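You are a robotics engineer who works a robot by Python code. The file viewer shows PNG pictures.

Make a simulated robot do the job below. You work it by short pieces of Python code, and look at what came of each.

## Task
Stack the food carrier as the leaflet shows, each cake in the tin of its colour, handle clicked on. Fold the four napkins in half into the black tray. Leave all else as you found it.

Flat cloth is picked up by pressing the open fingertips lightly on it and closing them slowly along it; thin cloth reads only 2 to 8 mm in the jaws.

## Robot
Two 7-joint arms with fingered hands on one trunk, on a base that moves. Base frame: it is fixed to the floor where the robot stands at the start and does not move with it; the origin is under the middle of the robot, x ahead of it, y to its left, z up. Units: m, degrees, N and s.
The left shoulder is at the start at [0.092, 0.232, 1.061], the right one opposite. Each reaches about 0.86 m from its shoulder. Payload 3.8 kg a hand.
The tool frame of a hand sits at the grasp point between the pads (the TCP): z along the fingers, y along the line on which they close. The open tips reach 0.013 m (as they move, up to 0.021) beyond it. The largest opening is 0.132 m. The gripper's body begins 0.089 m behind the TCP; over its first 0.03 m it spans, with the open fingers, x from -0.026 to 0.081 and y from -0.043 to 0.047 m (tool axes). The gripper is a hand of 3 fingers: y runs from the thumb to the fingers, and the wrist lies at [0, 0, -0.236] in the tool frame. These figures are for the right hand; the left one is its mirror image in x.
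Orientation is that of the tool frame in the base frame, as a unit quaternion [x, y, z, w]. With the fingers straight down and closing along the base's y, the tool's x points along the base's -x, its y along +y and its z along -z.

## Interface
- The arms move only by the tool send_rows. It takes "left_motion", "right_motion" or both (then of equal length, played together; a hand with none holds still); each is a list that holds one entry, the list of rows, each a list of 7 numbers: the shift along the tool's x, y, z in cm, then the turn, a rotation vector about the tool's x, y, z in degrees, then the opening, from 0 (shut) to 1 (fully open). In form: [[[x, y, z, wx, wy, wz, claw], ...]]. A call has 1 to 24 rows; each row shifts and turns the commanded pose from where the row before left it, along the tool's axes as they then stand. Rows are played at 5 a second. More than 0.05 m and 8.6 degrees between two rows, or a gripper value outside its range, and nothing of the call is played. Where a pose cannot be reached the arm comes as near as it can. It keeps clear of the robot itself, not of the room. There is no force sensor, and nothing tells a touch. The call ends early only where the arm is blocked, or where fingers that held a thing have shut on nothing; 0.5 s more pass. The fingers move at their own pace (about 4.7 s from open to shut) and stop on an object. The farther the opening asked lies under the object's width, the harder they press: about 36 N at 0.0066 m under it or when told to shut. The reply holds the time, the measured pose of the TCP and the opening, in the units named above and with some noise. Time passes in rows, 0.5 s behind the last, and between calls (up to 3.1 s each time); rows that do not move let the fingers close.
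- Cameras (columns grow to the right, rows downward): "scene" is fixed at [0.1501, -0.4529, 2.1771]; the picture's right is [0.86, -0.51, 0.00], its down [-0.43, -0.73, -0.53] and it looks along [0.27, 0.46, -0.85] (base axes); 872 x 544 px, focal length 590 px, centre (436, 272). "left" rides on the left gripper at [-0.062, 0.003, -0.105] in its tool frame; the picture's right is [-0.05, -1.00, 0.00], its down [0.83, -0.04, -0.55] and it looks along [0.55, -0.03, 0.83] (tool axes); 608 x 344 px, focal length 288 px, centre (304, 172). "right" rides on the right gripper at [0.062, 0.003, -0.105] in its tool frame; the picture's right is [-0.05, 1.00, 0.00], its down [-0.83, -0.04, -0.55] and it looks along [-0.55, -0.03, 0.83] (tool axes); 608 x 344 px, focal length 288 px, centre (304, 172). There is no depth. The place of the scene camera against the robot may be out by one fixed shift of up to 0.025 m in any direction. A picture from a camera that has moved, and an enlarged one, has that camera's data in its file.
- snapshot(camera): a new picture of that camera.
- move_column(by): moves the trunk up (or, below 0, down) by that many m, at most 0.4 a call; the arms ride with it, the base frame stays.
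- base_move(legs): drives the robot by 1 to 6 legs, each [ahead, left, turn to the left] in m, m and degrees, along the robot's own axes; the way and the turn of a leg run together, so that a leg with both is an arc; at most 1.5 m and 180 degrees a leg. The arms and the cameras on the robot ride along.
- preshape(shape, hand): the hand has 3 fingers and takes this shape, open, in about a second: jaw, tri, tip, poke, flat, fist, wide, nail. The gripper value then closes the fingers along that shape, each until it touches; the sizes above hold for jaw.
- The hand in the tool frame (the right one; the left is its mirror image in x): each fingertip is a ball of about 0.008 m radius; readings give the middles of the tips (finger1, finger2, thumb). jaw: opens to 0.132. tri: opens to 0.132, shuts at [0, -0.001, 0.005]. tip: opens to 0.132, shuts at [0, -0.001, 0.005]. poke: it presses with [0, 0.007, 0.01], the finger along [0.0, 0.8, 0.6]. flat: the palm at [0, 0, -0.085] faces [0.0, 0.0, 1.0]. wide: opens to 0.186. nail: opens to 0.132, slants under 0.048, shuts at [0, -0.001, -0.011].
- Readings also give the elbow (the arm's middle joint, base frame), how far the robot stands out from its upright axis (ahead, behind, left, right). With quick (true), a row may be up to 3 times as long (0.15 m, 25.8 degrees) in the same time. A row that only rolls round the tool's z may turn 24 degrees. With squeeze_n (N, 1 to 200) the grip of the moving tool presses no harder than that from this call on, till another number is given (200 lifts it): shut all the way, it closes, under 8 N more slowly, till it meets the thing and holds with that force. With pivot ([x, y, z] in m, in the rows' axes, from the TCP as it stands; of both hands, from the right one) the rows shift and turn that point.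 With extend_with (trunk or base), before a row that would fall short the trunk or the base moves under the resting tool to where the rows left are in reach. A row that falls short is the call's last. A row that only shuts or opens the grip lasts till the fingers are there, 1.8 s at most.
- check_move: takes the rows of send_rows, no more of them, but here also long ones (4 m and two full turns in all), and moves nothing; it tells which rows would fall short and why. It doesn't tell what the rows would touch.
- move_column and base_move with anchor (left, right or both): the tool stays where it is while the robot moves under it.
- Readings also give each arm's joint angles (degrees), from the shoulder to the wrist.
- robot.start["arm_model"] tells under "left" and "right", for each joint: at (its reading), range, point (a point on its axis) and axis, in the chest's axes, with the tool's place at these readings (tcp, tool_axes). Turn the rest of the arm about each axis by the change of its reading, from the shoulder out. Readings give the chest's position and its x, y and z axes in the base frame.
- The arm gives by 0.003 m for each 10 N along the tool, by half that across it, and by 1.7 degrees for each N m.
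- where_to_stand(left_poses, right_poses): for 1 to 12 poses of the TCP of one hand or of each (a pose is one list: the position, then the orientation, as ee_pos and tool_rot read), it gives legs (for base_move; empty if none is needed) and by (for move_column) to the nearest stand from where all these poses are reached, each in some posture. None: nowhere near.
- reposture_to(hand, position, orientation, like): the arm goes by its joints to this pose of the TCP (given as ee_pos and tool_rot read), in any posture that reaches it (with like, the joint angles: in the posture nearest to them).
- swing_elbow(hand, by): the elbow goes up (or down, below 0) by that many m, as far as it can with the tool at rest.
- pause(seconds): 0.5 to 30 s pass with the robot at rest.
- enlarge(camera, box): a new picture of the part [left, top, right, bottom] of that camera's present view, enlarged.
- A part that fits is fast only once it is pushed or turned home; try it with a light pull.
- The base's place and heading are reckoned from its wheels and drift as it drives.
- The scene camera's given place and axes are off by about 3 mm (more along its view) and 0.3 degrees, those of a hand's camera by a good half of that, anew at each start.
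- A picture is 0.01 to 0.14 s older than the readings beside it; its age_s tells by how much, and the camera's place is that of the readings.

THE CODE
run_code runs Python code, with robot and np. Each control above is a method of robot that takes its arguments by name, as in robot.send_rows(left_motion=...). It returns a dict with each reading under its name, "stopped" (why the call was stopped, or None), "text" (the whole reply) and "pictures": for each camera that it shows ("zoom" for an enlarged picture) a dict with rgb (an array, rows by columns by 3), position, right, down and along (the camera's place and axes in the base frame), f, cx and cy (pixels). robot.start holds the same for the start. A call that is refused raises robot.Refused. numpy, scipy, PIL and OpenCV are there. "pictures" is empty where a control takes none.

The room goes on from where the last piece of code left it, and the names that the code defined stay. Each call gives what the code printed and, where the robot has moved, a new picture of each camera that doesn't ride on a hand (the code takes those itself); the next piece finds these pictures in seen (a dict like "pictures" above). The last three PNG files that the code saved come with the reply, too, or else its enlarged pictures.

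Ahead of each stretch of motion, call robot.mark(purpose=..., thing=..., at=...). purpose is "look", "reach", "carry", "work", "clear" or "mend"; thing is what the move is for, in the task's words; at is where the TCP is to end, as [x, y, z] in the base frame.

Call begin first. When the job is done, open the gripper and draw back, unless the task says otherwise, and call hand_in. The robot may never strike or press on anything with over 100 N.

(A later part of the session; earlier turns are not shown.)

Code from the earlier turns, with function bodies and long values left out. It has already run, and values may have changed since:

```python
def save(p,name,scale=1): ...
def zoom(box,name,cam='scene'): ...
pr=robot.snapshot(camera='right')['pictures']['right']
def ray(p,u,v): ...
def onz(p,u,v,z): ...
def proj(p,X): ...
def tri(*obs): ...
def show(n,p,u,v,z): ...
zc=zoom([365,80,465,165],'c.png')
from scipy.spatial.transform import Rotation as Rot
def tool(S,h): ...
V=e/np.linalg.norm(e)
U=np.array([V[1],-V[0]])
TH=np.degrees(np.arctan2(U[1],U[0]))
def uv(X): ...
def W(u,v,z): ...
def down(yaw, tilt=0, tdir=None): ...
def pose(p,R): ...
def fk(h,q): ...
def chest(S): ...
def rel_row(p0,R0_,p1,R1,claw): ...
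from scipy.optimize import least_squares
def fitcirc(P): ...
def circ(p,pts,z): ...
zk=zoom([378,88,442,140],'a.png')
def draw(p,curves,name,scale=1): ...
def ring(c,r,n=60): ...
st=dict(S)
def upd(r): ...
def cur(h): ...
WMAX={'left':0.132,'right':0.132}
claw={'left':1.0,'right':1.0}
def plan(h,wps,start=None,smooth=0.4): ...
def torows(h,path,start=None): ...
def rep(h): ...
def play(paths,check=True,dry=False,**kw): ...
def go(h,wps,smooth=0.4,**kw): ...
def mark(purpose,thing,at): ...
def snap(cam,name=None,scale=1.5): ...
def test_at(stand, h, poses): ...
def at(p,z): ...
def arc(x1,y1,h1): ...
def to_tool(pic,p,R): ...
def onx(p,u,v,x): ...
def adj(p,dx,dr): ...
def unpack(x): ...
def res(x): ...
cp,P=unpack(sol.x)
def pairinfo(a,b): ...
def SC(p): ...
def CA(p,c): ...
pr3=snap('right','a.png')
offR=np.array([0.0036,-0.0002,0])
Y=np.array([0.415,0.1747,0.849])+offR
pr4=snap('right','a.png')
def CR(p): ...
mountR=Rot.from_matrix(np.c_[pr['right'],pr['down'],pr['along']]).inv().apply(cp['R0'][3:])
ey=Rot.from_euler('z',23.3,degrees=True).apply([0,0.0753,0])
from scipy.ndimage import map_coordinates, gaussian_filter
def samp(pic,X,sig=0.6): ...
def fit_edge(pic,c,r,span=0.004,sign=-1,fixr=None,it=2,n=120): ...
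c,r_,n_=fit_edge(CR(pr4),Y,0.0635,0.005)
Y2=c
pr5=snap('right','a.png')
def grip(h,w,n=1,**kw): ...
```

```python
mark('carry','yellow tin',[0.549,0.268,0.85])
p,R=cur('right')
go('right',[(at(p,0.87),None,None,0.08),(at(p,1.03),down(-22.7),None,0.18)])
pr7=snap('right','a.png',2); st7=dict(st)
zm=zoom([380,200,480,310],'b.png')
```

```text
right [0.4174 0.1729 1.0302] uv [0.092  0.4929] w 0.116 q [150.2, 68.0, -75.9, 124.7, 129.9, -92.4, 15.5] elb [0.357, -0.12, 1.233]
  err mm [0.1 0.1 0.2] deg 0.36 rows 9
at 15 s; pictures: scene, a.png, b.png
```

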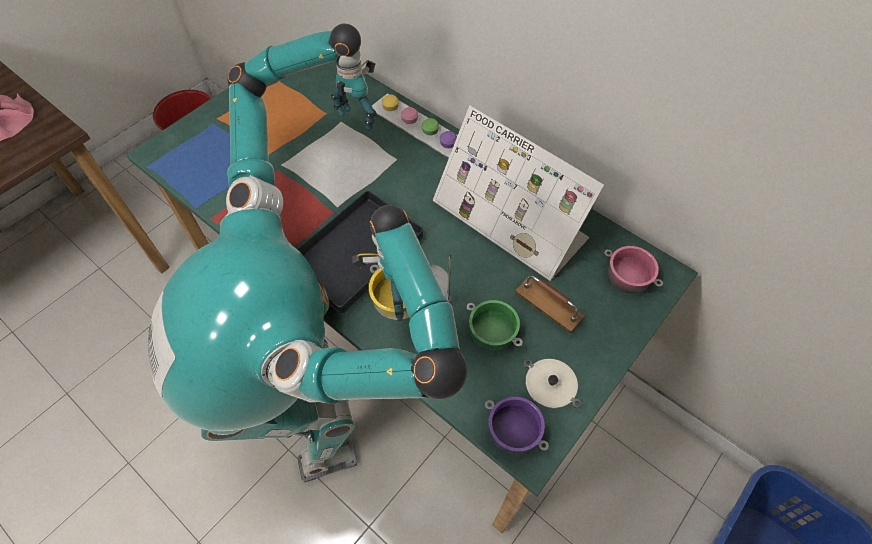

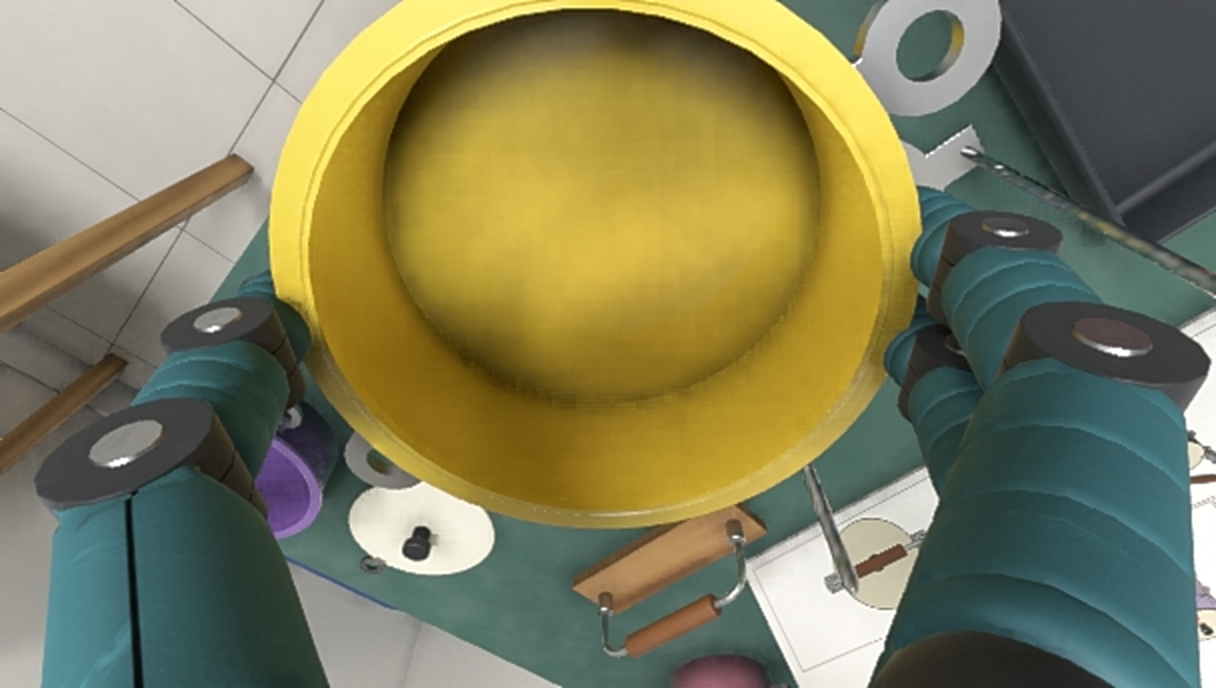

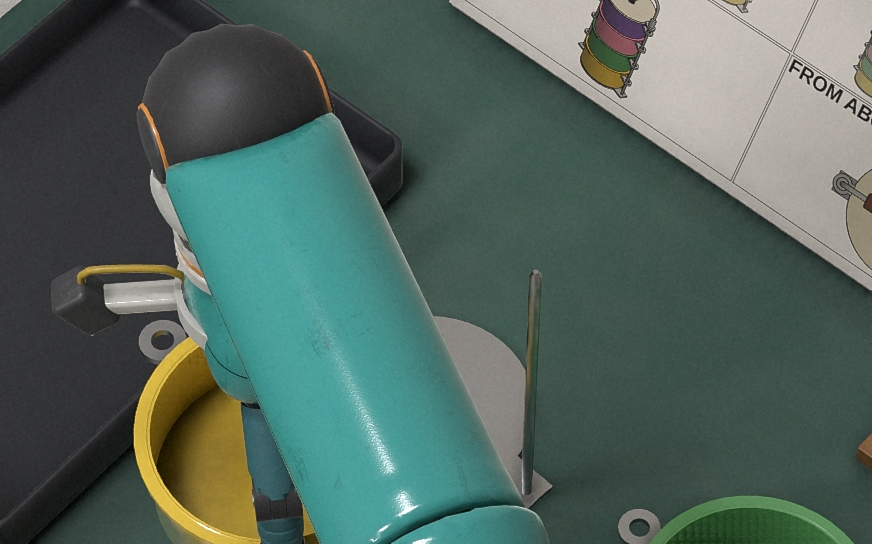

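```python
def tin_in_hand(pic,S_,ear_px,z0=-0.0045):
    t=to_tool(CR(pic),*tool(S_,'right'))
    z=z0
    for _ in range(3):
        c,r,n=fit_edge(t,[0,-0.002,z],0.0635,0.004,sign=0)
        dz=(0.0635/r-1)*(z-t['position'][2]); z+=dz
    e=onz(t,*ear_px,z+0.0095)
    print('rim',c,r,n,'ear',e,'dist',np.linalg.norm((e-c)[:2]),'ang',np.degrees(np.arctan2(*(e-c)[:2])))
    return t,c,e
t7,c7,e7=tin_in_hand(pr7,st7,(931/2,45/2))
f7=2*at(c7,e7[2])-e7
draw(t7,[ring(c7,0.0635),ring(e7,0.0055),ring(e7,0.0115),ring(f7,0.0055),ring(f7,0.0115)],'a.png',2)
print('rodL base',onz(CR(pr7),968/2,153/2,0.804))
print('rodR tip',onz(CR(pr7),851/2,590/2,1.016), proj(CR(pr7),[0.5685,0.195,1.016])*2)
print('rodR base',onz(CR(pr4),752/2,475/2,0.804),onz(CR(pr5),586/1.5,421/1.5,0.804),onz(CR(pr3),640/1.5,181/1.5,0.804),'L',onz(CR(pr3),857/1.5,88/1.5,0.804))
p7,R7=tool(st7,'right')
print('ear in scene',proj(SC(zm),p7+R7.apply(e7)), onz(SC(zm),162,341,(p7+R7.apply(e7))[2])-(p7+R7.apply(e7)))
zn=zoom([380,200,470,310],'b.png','right')
```

```text
rim [-0.0006 -0.0037 -0.0043] 0.06351 78 ear [0.0461 0.0561 0.0052] dist 0.07584438204093302 ang 38.028486231508154
rodL base [0.531  0.3415 0.804 ]
rodR tip [0.5605 0.1951 1.016 ] [856.0009 602.368 ]
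rodR base [0.5685 0.1949 0.804 ] [0.5689 0.1948 0.804 ] [0.573  0.1975 0.804 ] L [0.5331 0.3412 0.804 ]
ear in scene [168.6971 343.126 ] [-0.0021  0.0027  0.    ]
at 15 s; pictures: a.png, b.png
```

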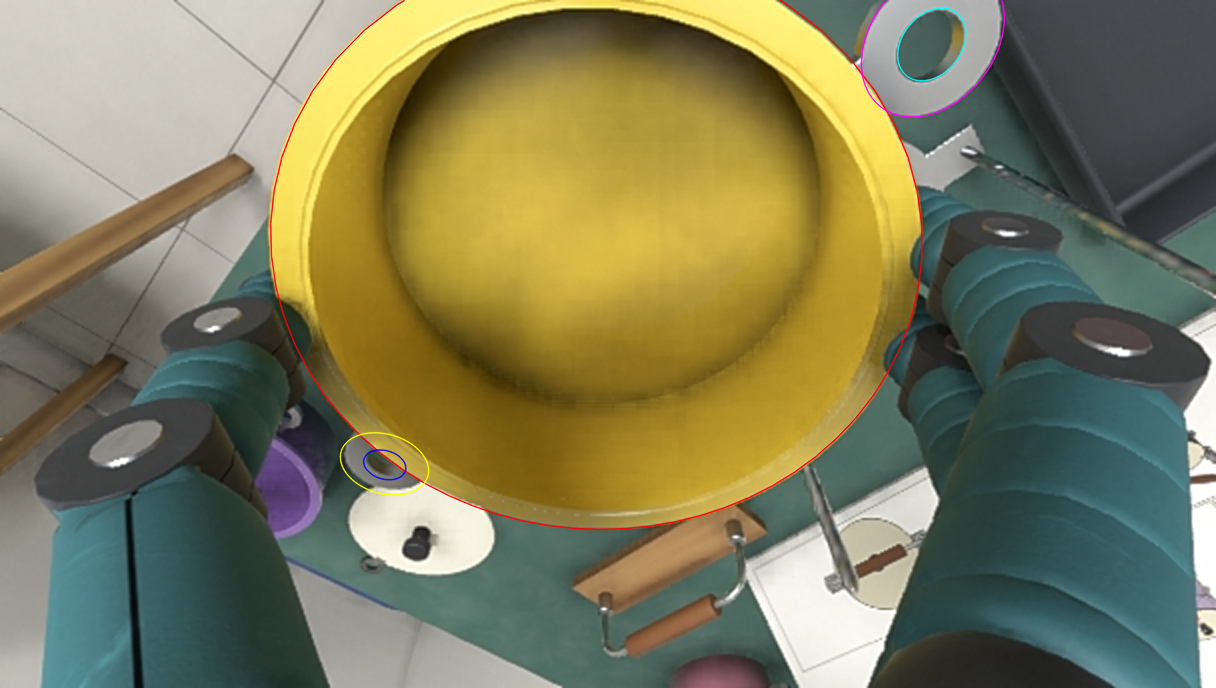

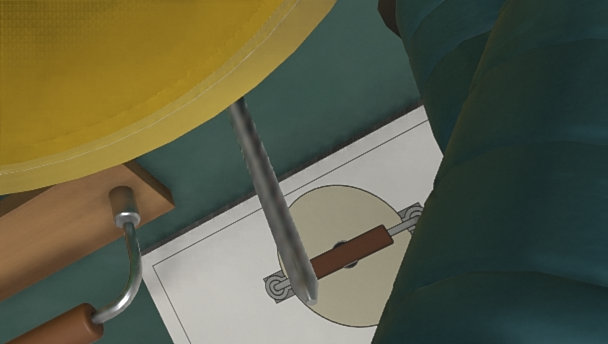

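```python
def at_xy(pic,u,v,xy):
    o,d=ray(pic,u,v); s=np.dot(np.array(xy)[:2]-o[:2],d[:2])/np.dot(d[:2],d[:2]); return o+s*d
print('tipR',at_xy(CR(zn),312,301,[0.570,0.1955]))
rodR=np.array([0.5700,0.1957,1.014]); rodL=np.array([0.5305,0.3412,1.014])
def thread_pose(c,e,rodL,rodR):
    m,_,yw=pairinfo(rodL,rodR)
    ang=np.degrees(np.arctan2(*(e-c)[:2]))
    R=down(yw-ang); p=m-R.apply([c[0],c[1],0]); return p,R,yw-ang
pT,RT,yw=thread_pose(c7,e7,rodL,rodR); print(pT,yw)
p,R=cur('right')
go('right',[(at(p+(pT-p)*0.15,1.075),RT,None,0.15),(at(pT,1.075),RT,None,0.15),(at(pT,1.034),RT,None,0.06)])
pr8=snap('right','a.png',2); st8=dict(st)
zo=zoom([385,200,475,290],'b.png')
zq=zoom([420,0,520,70],'c.png','right')
```

```text
tipR [0.57   0.1959 1.0115]
[0.5511 0.272  1.014 ] -22.838486231508156
right [0.5518 0.2714 1.0326] uv [0.2513 0.5418] w 0.116 q [147.3, 42.8, -81.0, 89.4, 120.3, -95.6, 3.9] elb [0.4329, 0.001, 1.2249]
  err mm [ 0.6734 -0.6471 -1.4   ] deg 0.16 rows 12
at 18 s; pictures: scene, a.png, b.png, c.png
```

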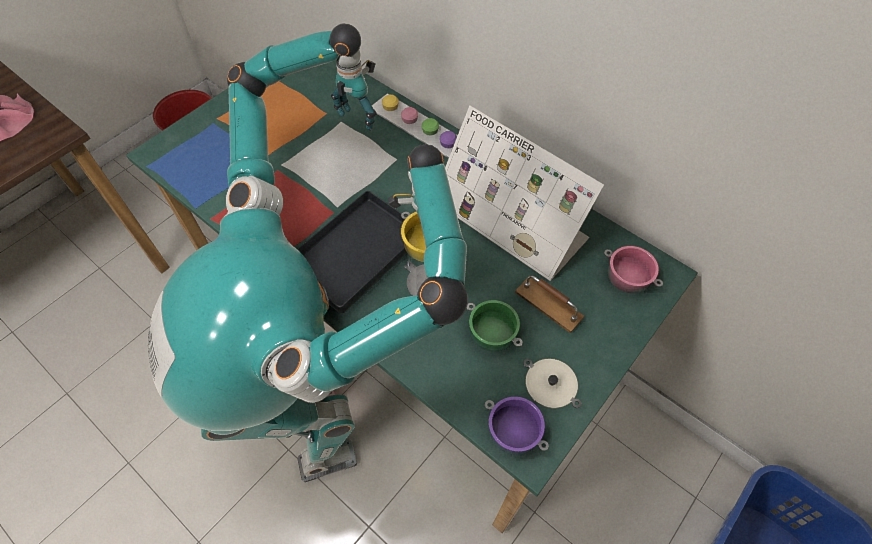

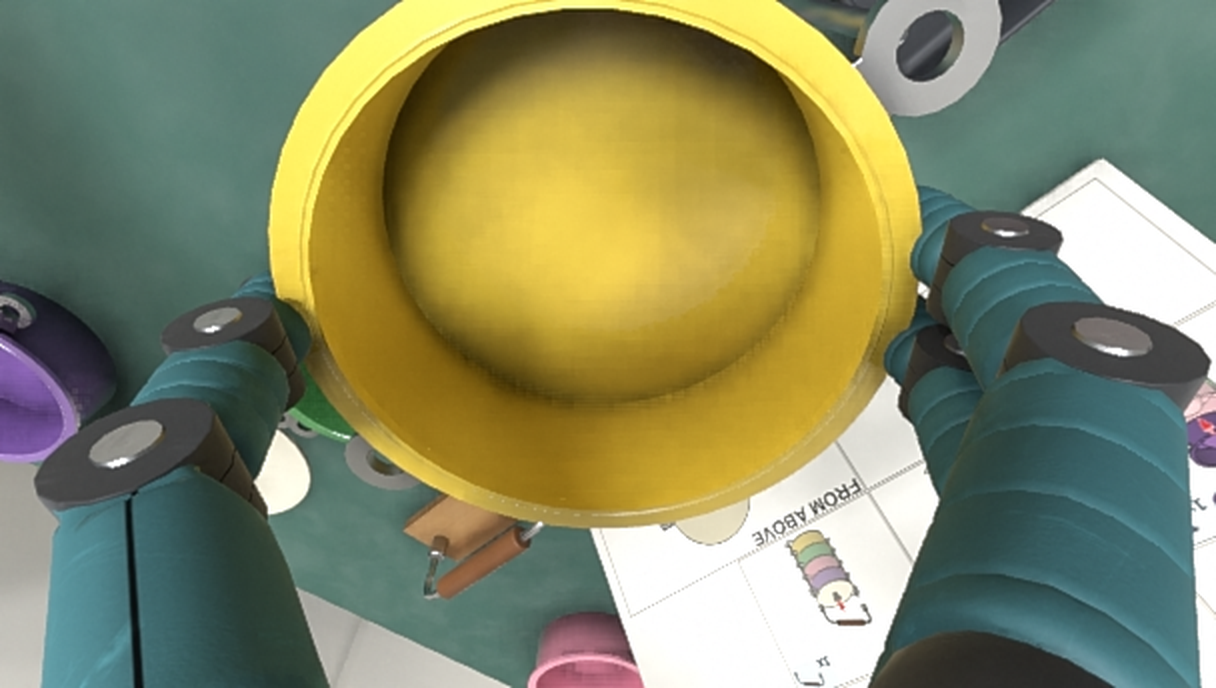

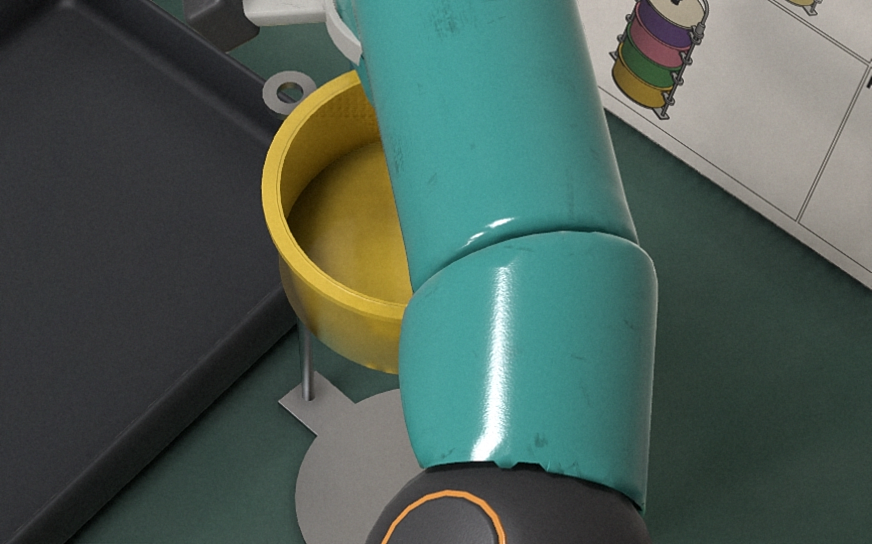

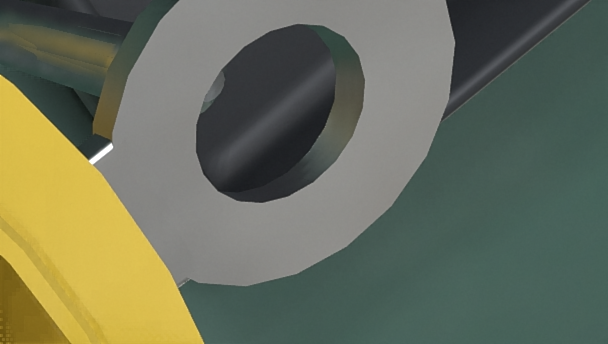

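```python
p8,R8=tool(st8,'right'); E8=p8+R8.apply(e7); F8=p8+R8.apply(f7)
print('ear told',E8,'far',F8,'ear px',onz(CR(zq),281,113,E8[2]))
for z in (1.010,1.012,1.014,1.016): print(z,onz(CR(zq),205,88,z))
print('scene ear',onz(SC(zo),290,92,E8[2]),'rod base',onz(SC(zo),308,399,0.804),P['rL'])
draw(CR(zq),[np.array([at(E8,z) for z in (0.95,1.012)]),ring(at(E8,1.012),0.0015),ring(at(E8,1.005),0.003),ring(at(E8,0.98),0.003),ring(E8,0.0055)],'a.png',1.5)
```

```text
ear told [0.5309 0.3409 1.0273] far [0.5709 0.1946 1.0276] ear px [0.5309 0.3408 1.0273]
1.01 [0.5318 0.3424 1.01  ]
1.012 [0.5313 0.3417 1.012 ]
1.014 [0.5307 0.341  1.014 ]
1.016 [0.5302 0.3403 1.016 ]
scene ear [0.5305 0.3437 1.0273] rod base [0.5286 0.3418 0.804 ] [0.5287 0.3424 0.8039]
at 18 s; pictures: a.png
```

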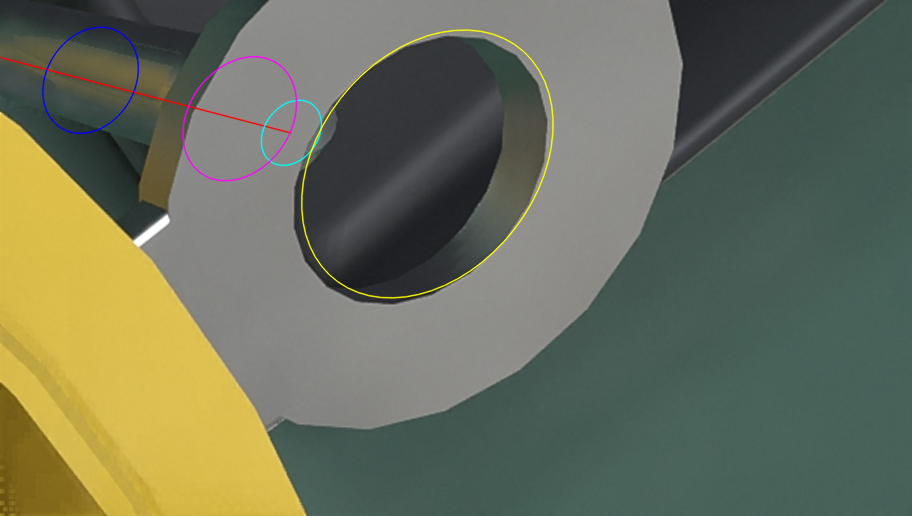

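```python
pT2=p8+[-0.0003,0.0005,0]
mark('carry','yellow tin',at(pT2,0.848))
go('right',[(at(pT2,0.995),RT,None,0.035)])
pr9=snap('right','a.png',2)
```

```text
right [0.5506 0.2723 0.9954] uv [0.2505 0.543 ] w 0.116 q [145.3, 43.2, -83.3, 93.6, 118.5, -91.1, 6.2] elb [0.4389, -0.004, 1.2122]
  err mm [-0.9  0.4  0.4] deg 0.51 rows 8
at 20 s; pictures: scene, a.png
```

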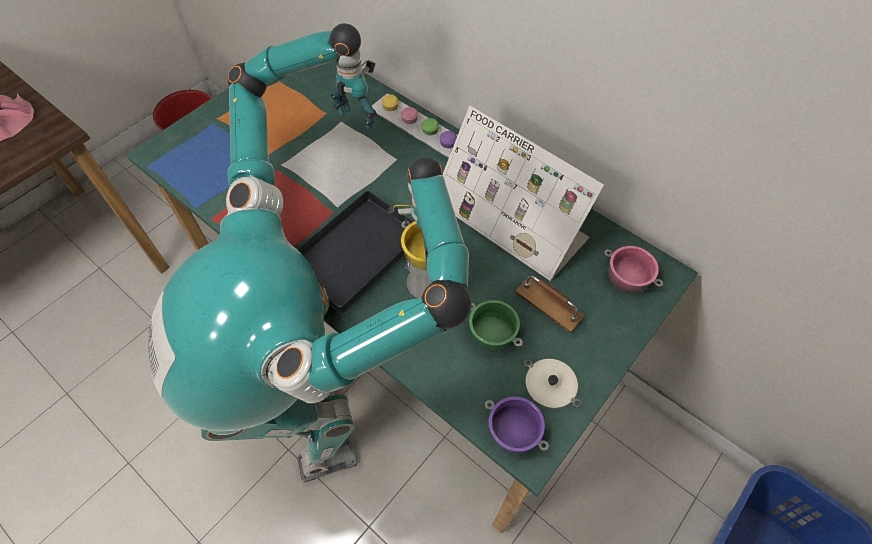

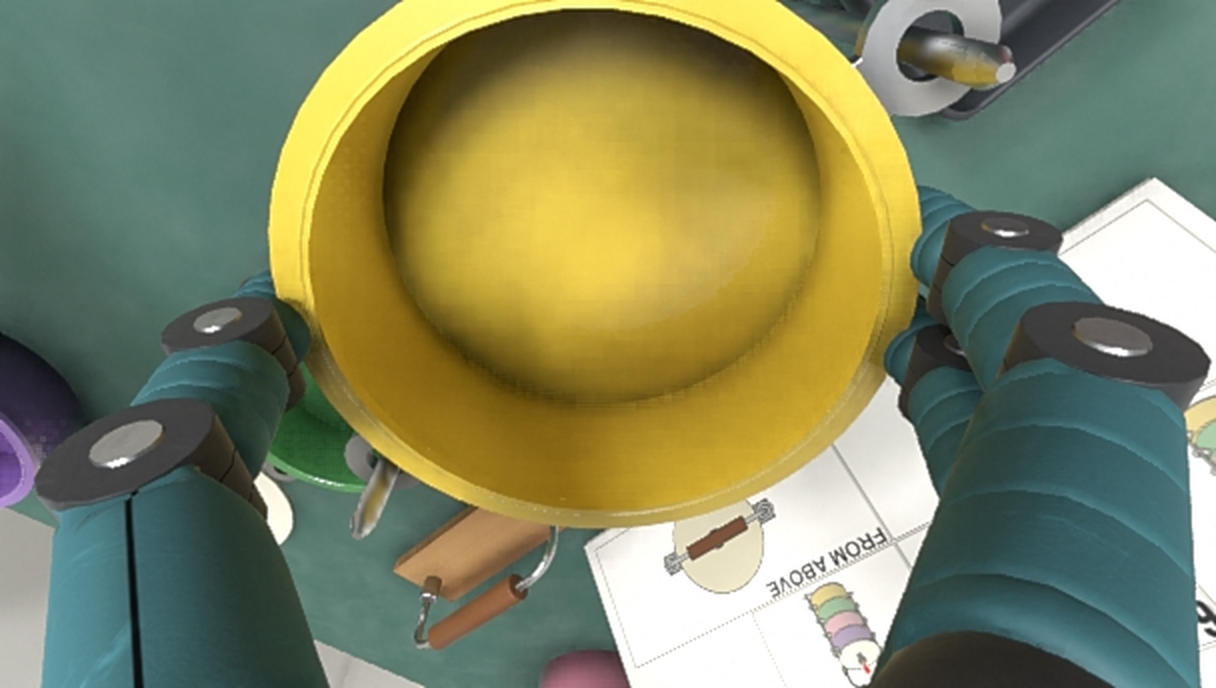

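```python
print('tipL',tri((CR(pr9),1005/2,70/2),(CR(zq),205,88)),at_xy(CR(pr9),1005/2,70/2,[0.531,0.3412]))
print('tipR',tri((CR(pr9),357/2,535/2),(CR(zn),312,301)))
cmd={h:cur(h) for h in('left','right')}
def blend(h,p1,R1,a=0.4):
    p,R=tool(st,h)
    if np.linalg.norm(p-p1)>0.004 or np.degrees((R1.inv()*R).magnitude())>1.5: a=1.0
    cmd[h]=(p1+a*(p-p1),R1*Rot.from_rotvec(a*(R1.inv()*R).as_rotvec()))
def cur(h): return cmd[h]
def sync():
    for h in cmd: cmd[h]=tool(st,h)
def rep(h):
    p,R=tool(st,h); print(h,p,'uv',uv(p),'w',st[h+'_width'],'q',st[h+'_joint angles'],'elb',st[h+'_elbow'])
def play(paths,check=True,dry=False,a=0.4,**kw):
    n=max(len(p) for p in paths.values()); rows={}
    for h,pa in paths.items():
        pa=list(pa)+[pa[-1]]*(n-len(pa)); rows[h]=torows(h,pa)
    if check or dry:
        s=int(np.ceil(n/24)); cr={}
        for h,pa in paths.items():
            pa=list(pa)+[pa[-1]]*(n-len(pa)); cr[h+'_motion']=[torows(h,pa[::-1][::s][::-1])]
        r=robot.check_move(**cr); t=[x for x in r['text'].split('\n') if 'fingertips' not in x]
        if dry: print(n,'rows',t); return
        if 'every row is in reach' not in r['text']: print(t); raise RuntimeError('not in reach')
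    m=int(np.ceil(n/24)); k=int(np.ceil(n/m))
    for i in range(0,n,k):
        r=upd(robot.send_rows(**{h+'_motion':[rows[h][i:i+k]] for h in rows},**kw))
        if r['stopped']: print(r['text']); break
    for h in paths:
        claw[h]=paths[h][-1][2]; rep(h); p,R=tool(st,h)
        print('  err mm',(p-paths[h][-1][0])*1000,'deg',np.degrees((R*paths[h][-1][1].inv()).as_rotvec()).round(2),'rows',n)
        blend(h,paths[h][-1][0],paths[h][-1][1],a)
    if r['stopped']: sync(); raise RuntimeError('stopped')
    return r
blend('right',at(pT2,0.995),RT,0.7)
go('right',[(at(pT2,0.87),RT,None,0.09),(at(pT2,0.8478),RT,None,0.04)])
pr10=snap('right','a.png',2)
zs=zoom([385,235,475,320],'b.png')
```

```text
tipL (array([0.5311, 0.3418, 1.0123]), [0.0002, 0.0002]) [0.5306 0.3415 1.0131]
tipR (array([0.5696, 0.1958, 1.0121]), [0.0003, 0.0003])
right [0.5514 0.2717 0.8479] uv [0.2511 0.5422] w 0.116 q [133.2, 40.7, -91.0, 102.3, 105.2, -76.9, 11.4] elb [0.4661, -0.0079, 1.1438]
  err mm [-0.1 -0.2  0.1] deg [-0.07  0.25 -0.01] rows 12
at 22 s; pictures: scene, a.png, b.png
```

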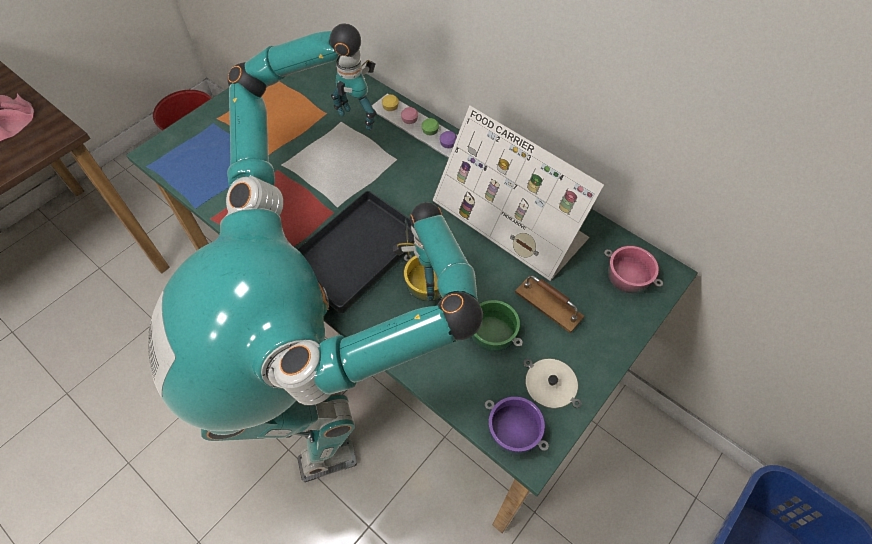

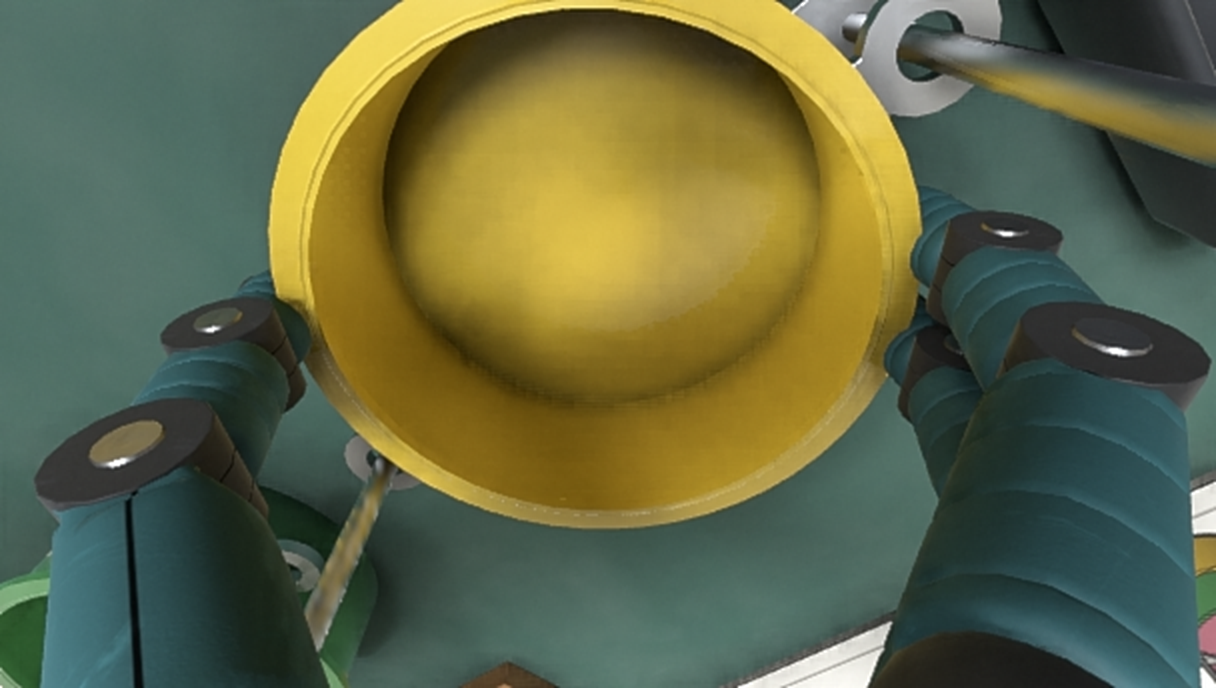

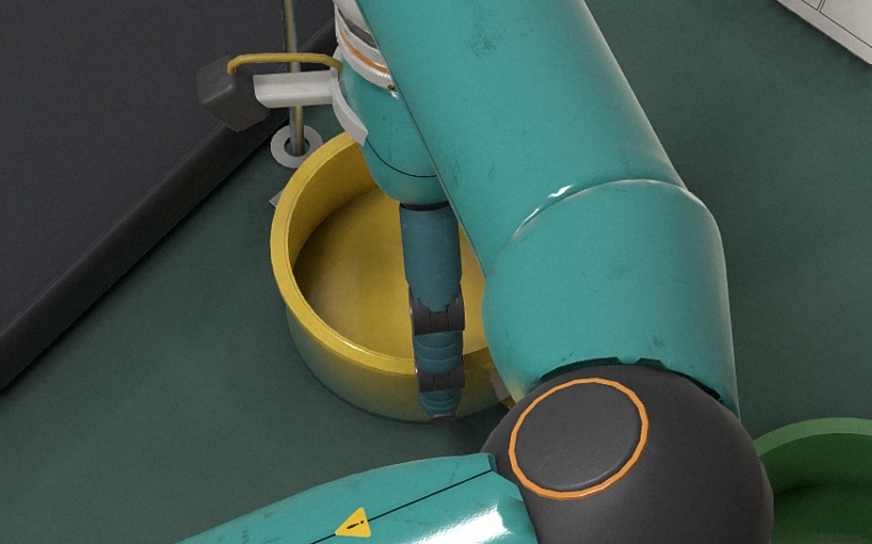

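```python
cakeP={}
for n,q in dict(y=(229,140),p=(432,273),g=(648,392)).items(): cakeP[n]=onz(SC(zk),*q,0.829)
cakeP['u']=onz(SC(zc),651,376,0.829)
for n in cakeP: print(n,cakeP[n],uv(cakeP[n]))
offL=np.array([0.0013,-0.006,0])
G=np.array([0.6198,0.0608,0.848])+[0.001,-0.001,0]
mark('clear','yellow tin',at(pT2,1.05))
grip('right',0.143)
pa=plan('right',[(at(pT2,0.90),RT,0.143,0.1),(at(pT2,1.065),RT,0.145,0.18)])
play({'right':pa})
mark('reach','yellow cake',at(cakeP['y']+offL,0.83))
RC=down(TH,20,TH)
pa=plan('right',[(at(G,1.05),down(-19.7),0.146,0.2),(at(G,0.90),None,0.146,0.18)])
cy=cakeP['y']+offL
pb=plan('left',[(at(cy,0.95)-[0.02,0.007,0],RC,0.074,0.18),(at(cy,0.89),RC,0.074,0.12)])
play({'right':pa,'left':pb})
pl3=snap('left','a.png',2); pr11=snap('right','b.png')
zt=zoom([335,60,465,165],'c.png')
```

```text
y [0.7801 0.92   0.829 ] [0.6801 1.0794]
p [0.8063 0.8362 0.829 ] [0.6773 0.9916]
g [0.838  0.7582 0.829 ] [0.6816 0.9075]
u [0.8583 0.679  0.829 ] [0.6748 0.826 ]
right w 0.1417 [[0.0116, 0.0795, 0.0016], [-0.012, 0.0791, 0.0026], [-0.0012, -0.0808, 0.0008]] [0.5513, 0.2719, 0.8481] t 23.9
right [0.5505 0.2711 1.0659] uv [0.25   0.5419] w 0.1438 q [150.2, 42.2, -80.0, 85.1, 122.4, -99.3, 2.3] elb [0.426, 0.0069, 1.2389]
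  err mm [-1.  -0.8  0.9] deg [-0.09  0.14  0.11] rows 10
right [0.621  0.0599 0.9004] uv [0.2472 0.3193] w 0.1435 q [127.7, 66.6, -86.4, 95.1, 105.8, -87.5, -23.6] elb [0.396, -0.1382, 1.1411]
  err mm [0.2 0.1 0.4] deg [ 0.23 -0.04  0.12] rows 14
left [0.7801 0.9149 0.8911] uv [0.6785 1.0745] w 0.0741 q [118.5, 94.4, -102.2, 48.7, -70.1, 66.6, -83.9] elb [0.4207, 0.7911, 1.1202]
  err mm [-1.2714  0.862   1.1   ] deg [0.12 0.04 0.01] rows 14
at 30 s; pictures: scene, a.png, b.png, c.png
```

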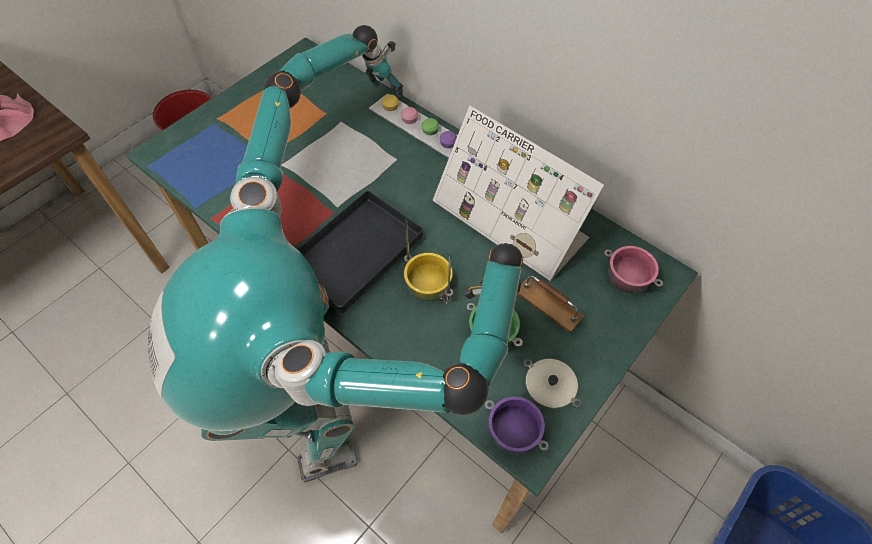

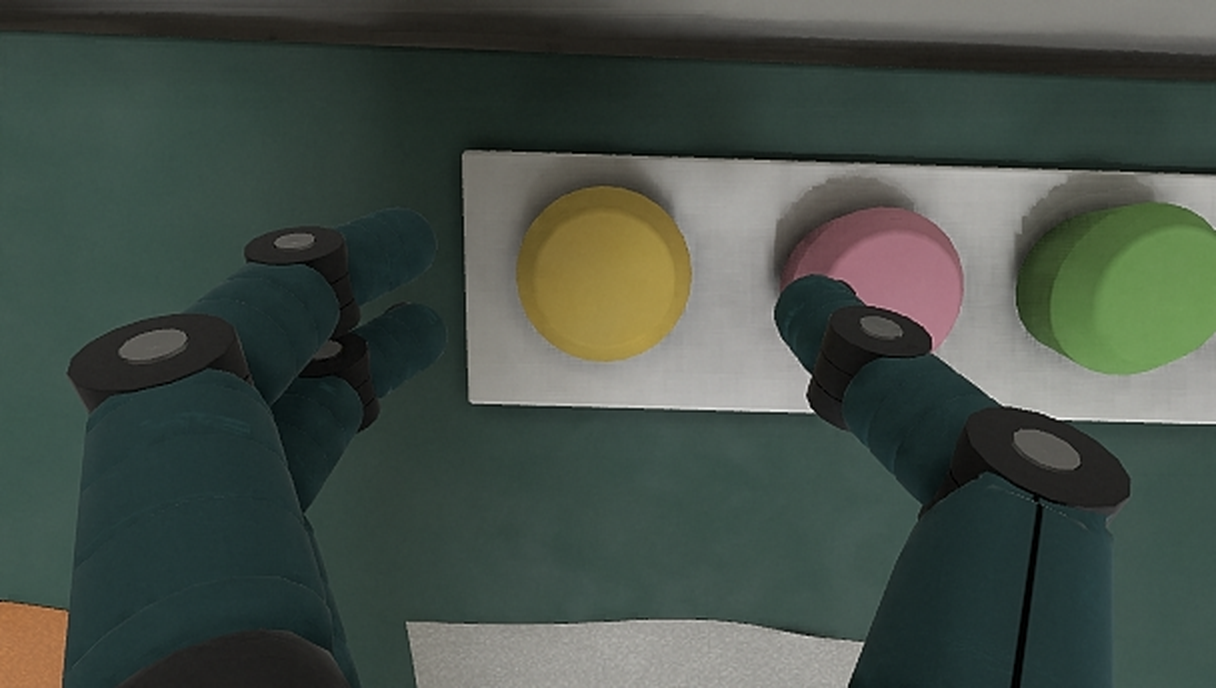

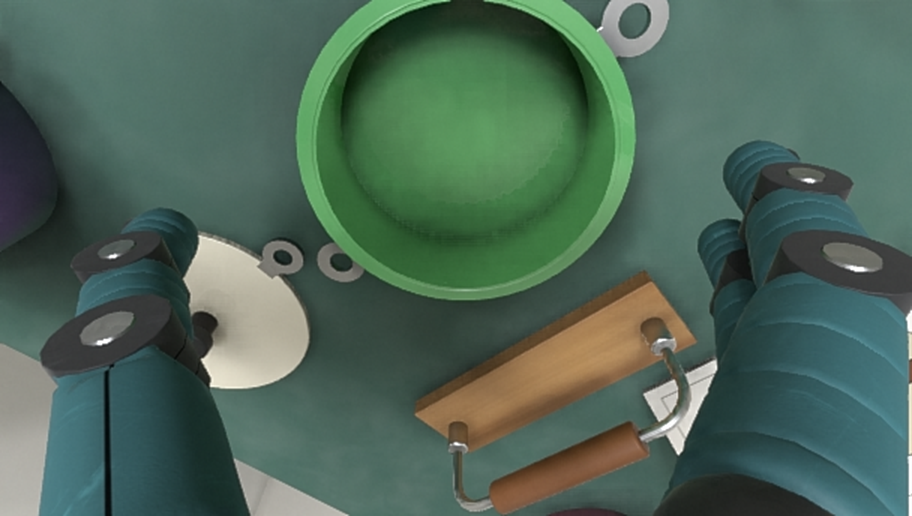

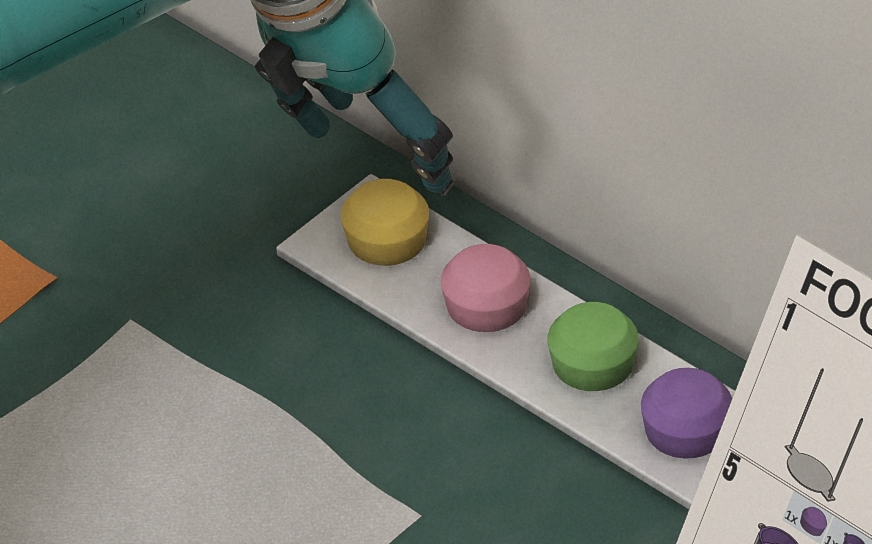

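```python
for z in (0.824,0.828,0.832):
    print(z,'L',circ(pl3,[(516/2,272/2),(604/2,185/2),(692/2,272/2),(604/2,361/2)],z),'S',circ(SC(zk),[(140,139),(317,139),(229,202),(180,191),(280,189)],z))
print('plate corners L',[onz(pl3,*q,0.806) for q in ((463/2,151/2),(469/2,403/2))],'S',[onz(SC(zk),*q,0.806) for q in ((199,59),(10,208))])
print('napkin L',onz(pl3,406/2,621/2,0.801),'S',onz(SC(zt),130,320,0.801))
cS=circ(SC(zk),[(140,139),(317,139),(229,202),(180,191),(280,189)],0.828)[0]
draw(SC(zk),[ring([*cS,0.828],0.0272),ring([*cS,0.807],0.024),ring([*cS,0.838],0.0205),np.array([onz(SC(zk),10,208,0.806),onz(SC(zk),10,208,0.806)-[0,0,0.006]])],'a.png')
```

```text
0.824 L (array([0.7785, 0.9145]), np.float64(0.028485137755608948), np.float64(1.4924992907880408e-07)) S (array([0.7825, 0.9253]), np.float64(0.027790463941511568), np.float64(0.0005027293576449314))
0.828 L (array([0.7789, 0.9147]), np.float64(0.027874850926325273), np.float64(1.460522640432671e-07)) S (array([0.7806, 0.9212]), np.float64(0.02770761762677583), np.float64(0.0005012306682100273))
0.832 L (array([0.7794, 0.9149]), np.float64(0.027264564097090452), np.float64(1.4285464378094304e-07)) S (array([0.7787, 0.9171]), np.float64(0.027624771312064374), np.float64(0.0004997319787962626))
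plate corners L [array([0.7979, 0.9734, 0.806 ]), array([0.7137, 0.9427, 0.806 ])] S [array([0.8004, 0.9819, 0.806 ]), array([0.7166, 0.951 , 0.806 ])]
napkin L [0.6098 0.9365 0.801 ] S [0.6095 0.9446 0.801 ]
at 30 s; pictures: a.png
```

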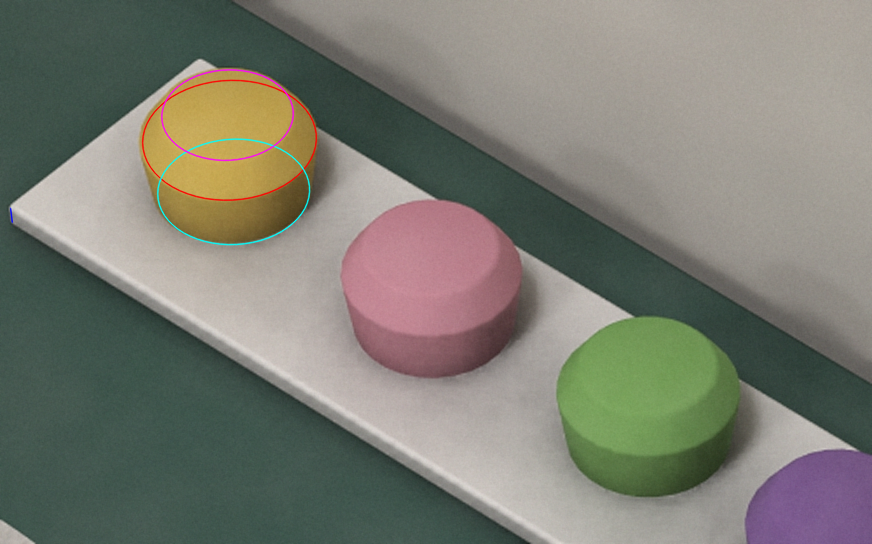

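```python
U3=np.array([*U,0]);V3=np.array([*V,0]);Z3=np.array([0,0,1.])
RC=down(TH,15,TH)
cy=np.array([0.779,0.9147,0.8235])
gp=cy-RC.apply([0,0,0.005])
mark('reach','yellow cake',gp)
go('left',[(gp+[0,0,0.03],RC,0.072,0.1),(gp,RC,0.070,0.06)],a=0.8)
pl4=snap('left','a.png',2)
print(fit_edge(pl4,at(cy,0.828),0.0277,0.004,sign=0))
zu=zoom([350,55,440,135],'b.png')
```

```text
left [0.7777 0.914  0.829 ] uv [0.6759 1.0744] w 0.0692 q [108.7, 88.4, -101.2, 41.1, -63.2, 65.7, -88.3] elb [0.4459, 0.7781, 1.0909]
  err mm [-0.0778 -0.2746  0.6704] deg [ 0.26  0.02 -0.  ] rows 7
(array([0.7787, 0.9152, 0.828 ]), 0.02792, 108)
at 32 s; pictures: scene, a.png, b.png
```

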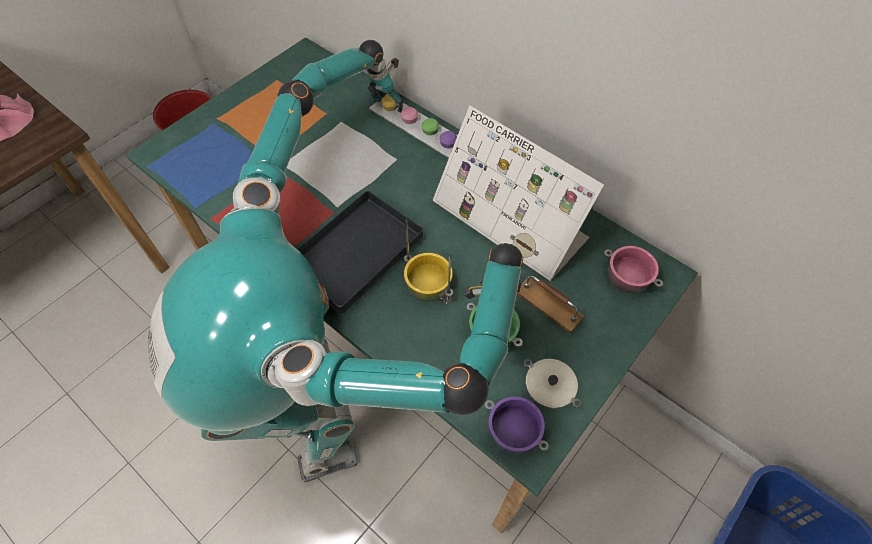

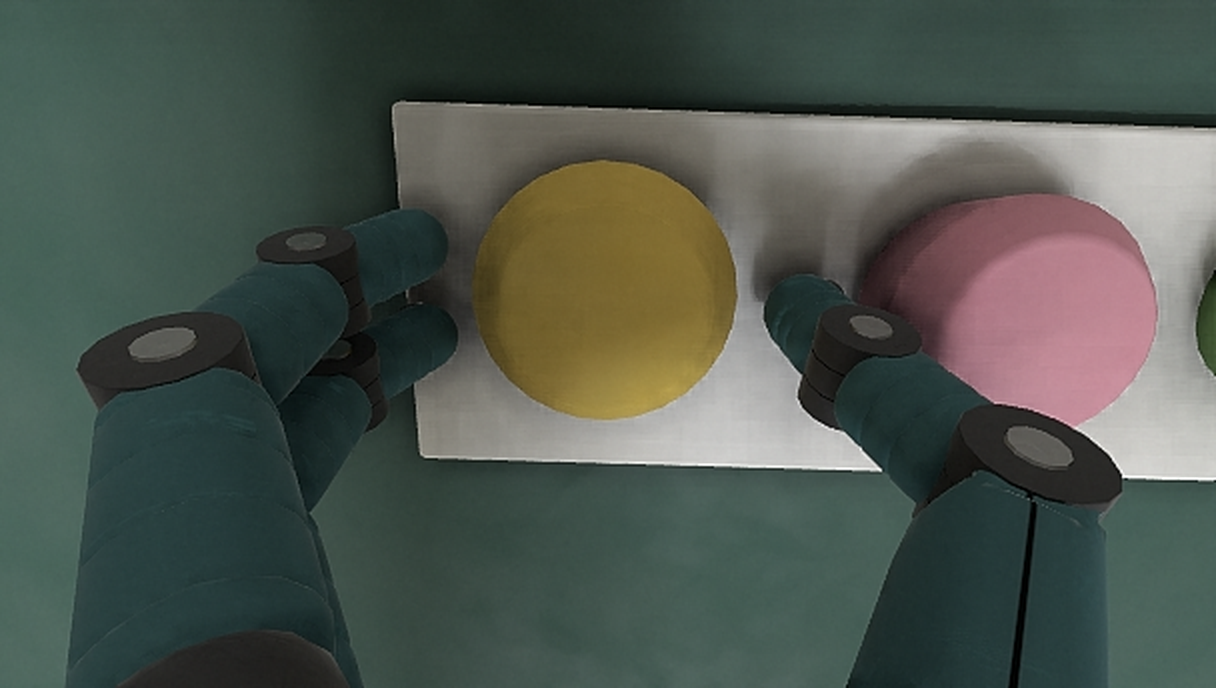

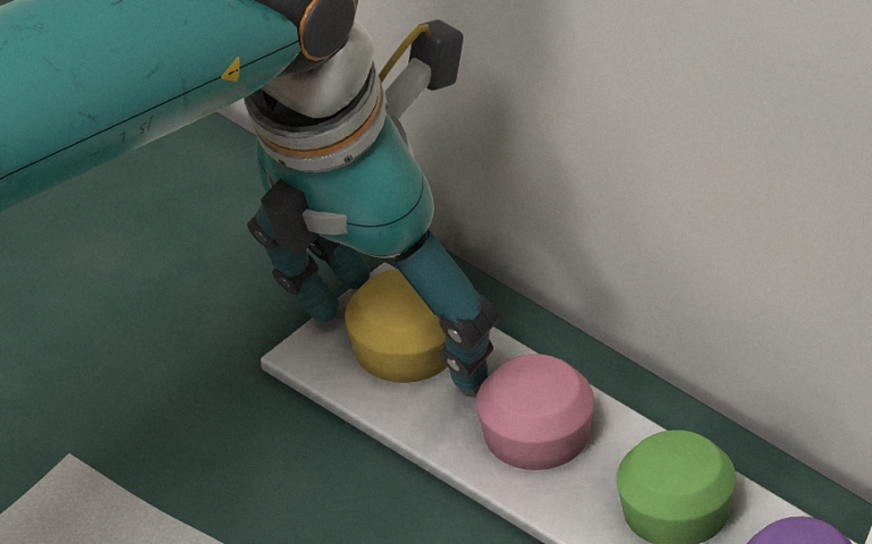

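```python
grip('left',0.0,squeeze_n=4)
pl5=snap('left','a.png',2); stl5=dict(st)
print(fit_edge(pl5,at(cy,0.828),0.0277,0.004,sign=0))
```

```text
left w 0.0484 [[-0.0119, 0.032, 0.006], [0.0114, 0.0291, 0.0043], [0.0007, -0.0341, 0.0044]] [0.7775, 0.9141, 0.8289] t 33.4
(array([0.7791, 0.9141, 0.828 ]), 0.02751, 114)
at 33 s; pictures: scene, a.png
```

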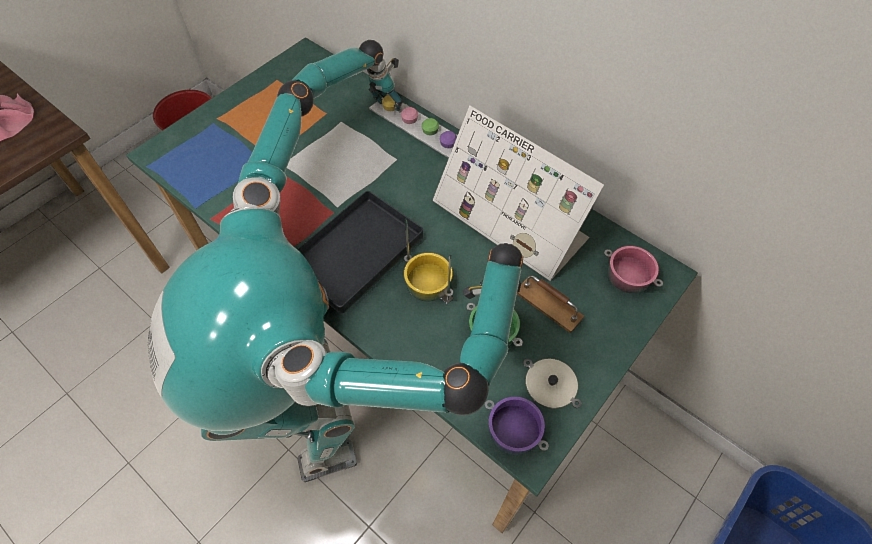

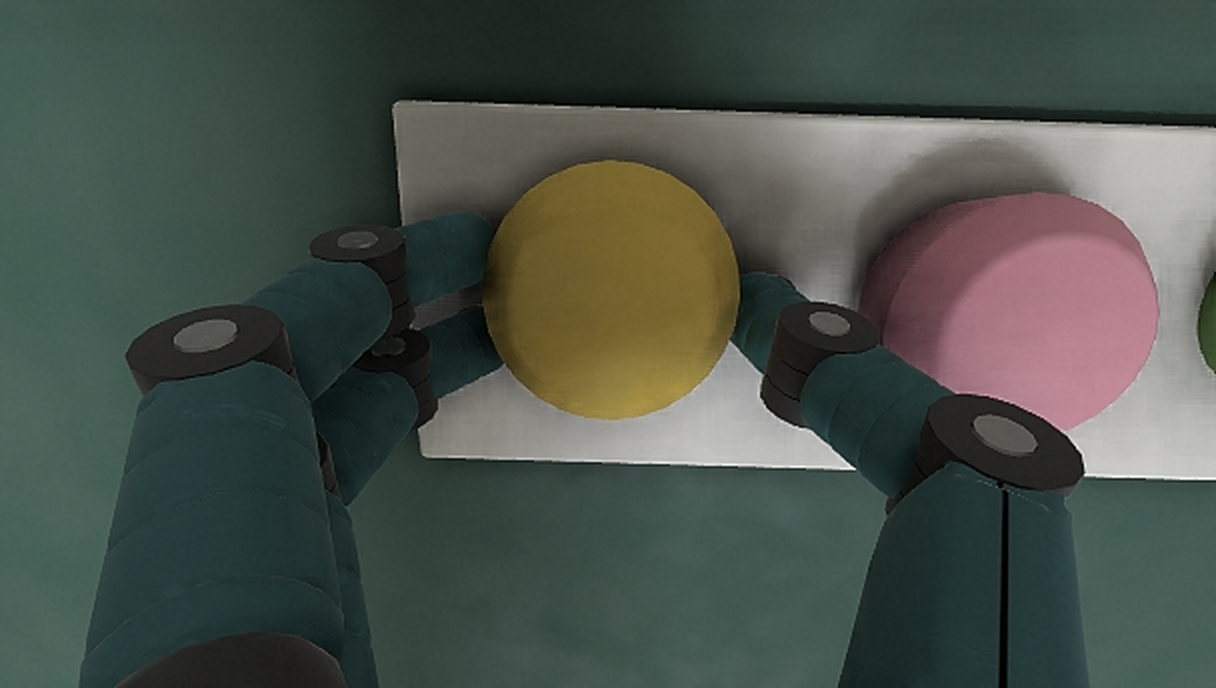

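```python
FL=np.array([0.549,0.2635,0]); RF=down(15.2,15,15.2)
mark('carry','yellow cake',at(FL,0.83))
p,R=cur('left')
go('left',[(p+[0,0,0.03],RC,None,0.1),(W(0.60,1.03,0.93),RC,None,0.2),(W(0.33,0.78,1.06),RF,None,0.22),(at(FL,1.06),RF,None,0.2)],smooth=0.6)
pl6=snap('left','a.png',2); stl6=dict(st)
zv=zoom([385,200,475,310],'b.png')
```

```text
left [0.5483 0.2643 1.0624] uv [0.2457 0.5362] w 0.0429 q [155.4, 47.6, -83.9, 99.8, -66.0, 96.9, 18.4] elb [0.4869, 0.5461, 1.2609]
  err mm [-0.7  0.8  2.4] deg [-0.14 -0.22  0.2 ] rows 23
at 38 s; pictures: scene, a.png, b.png
```

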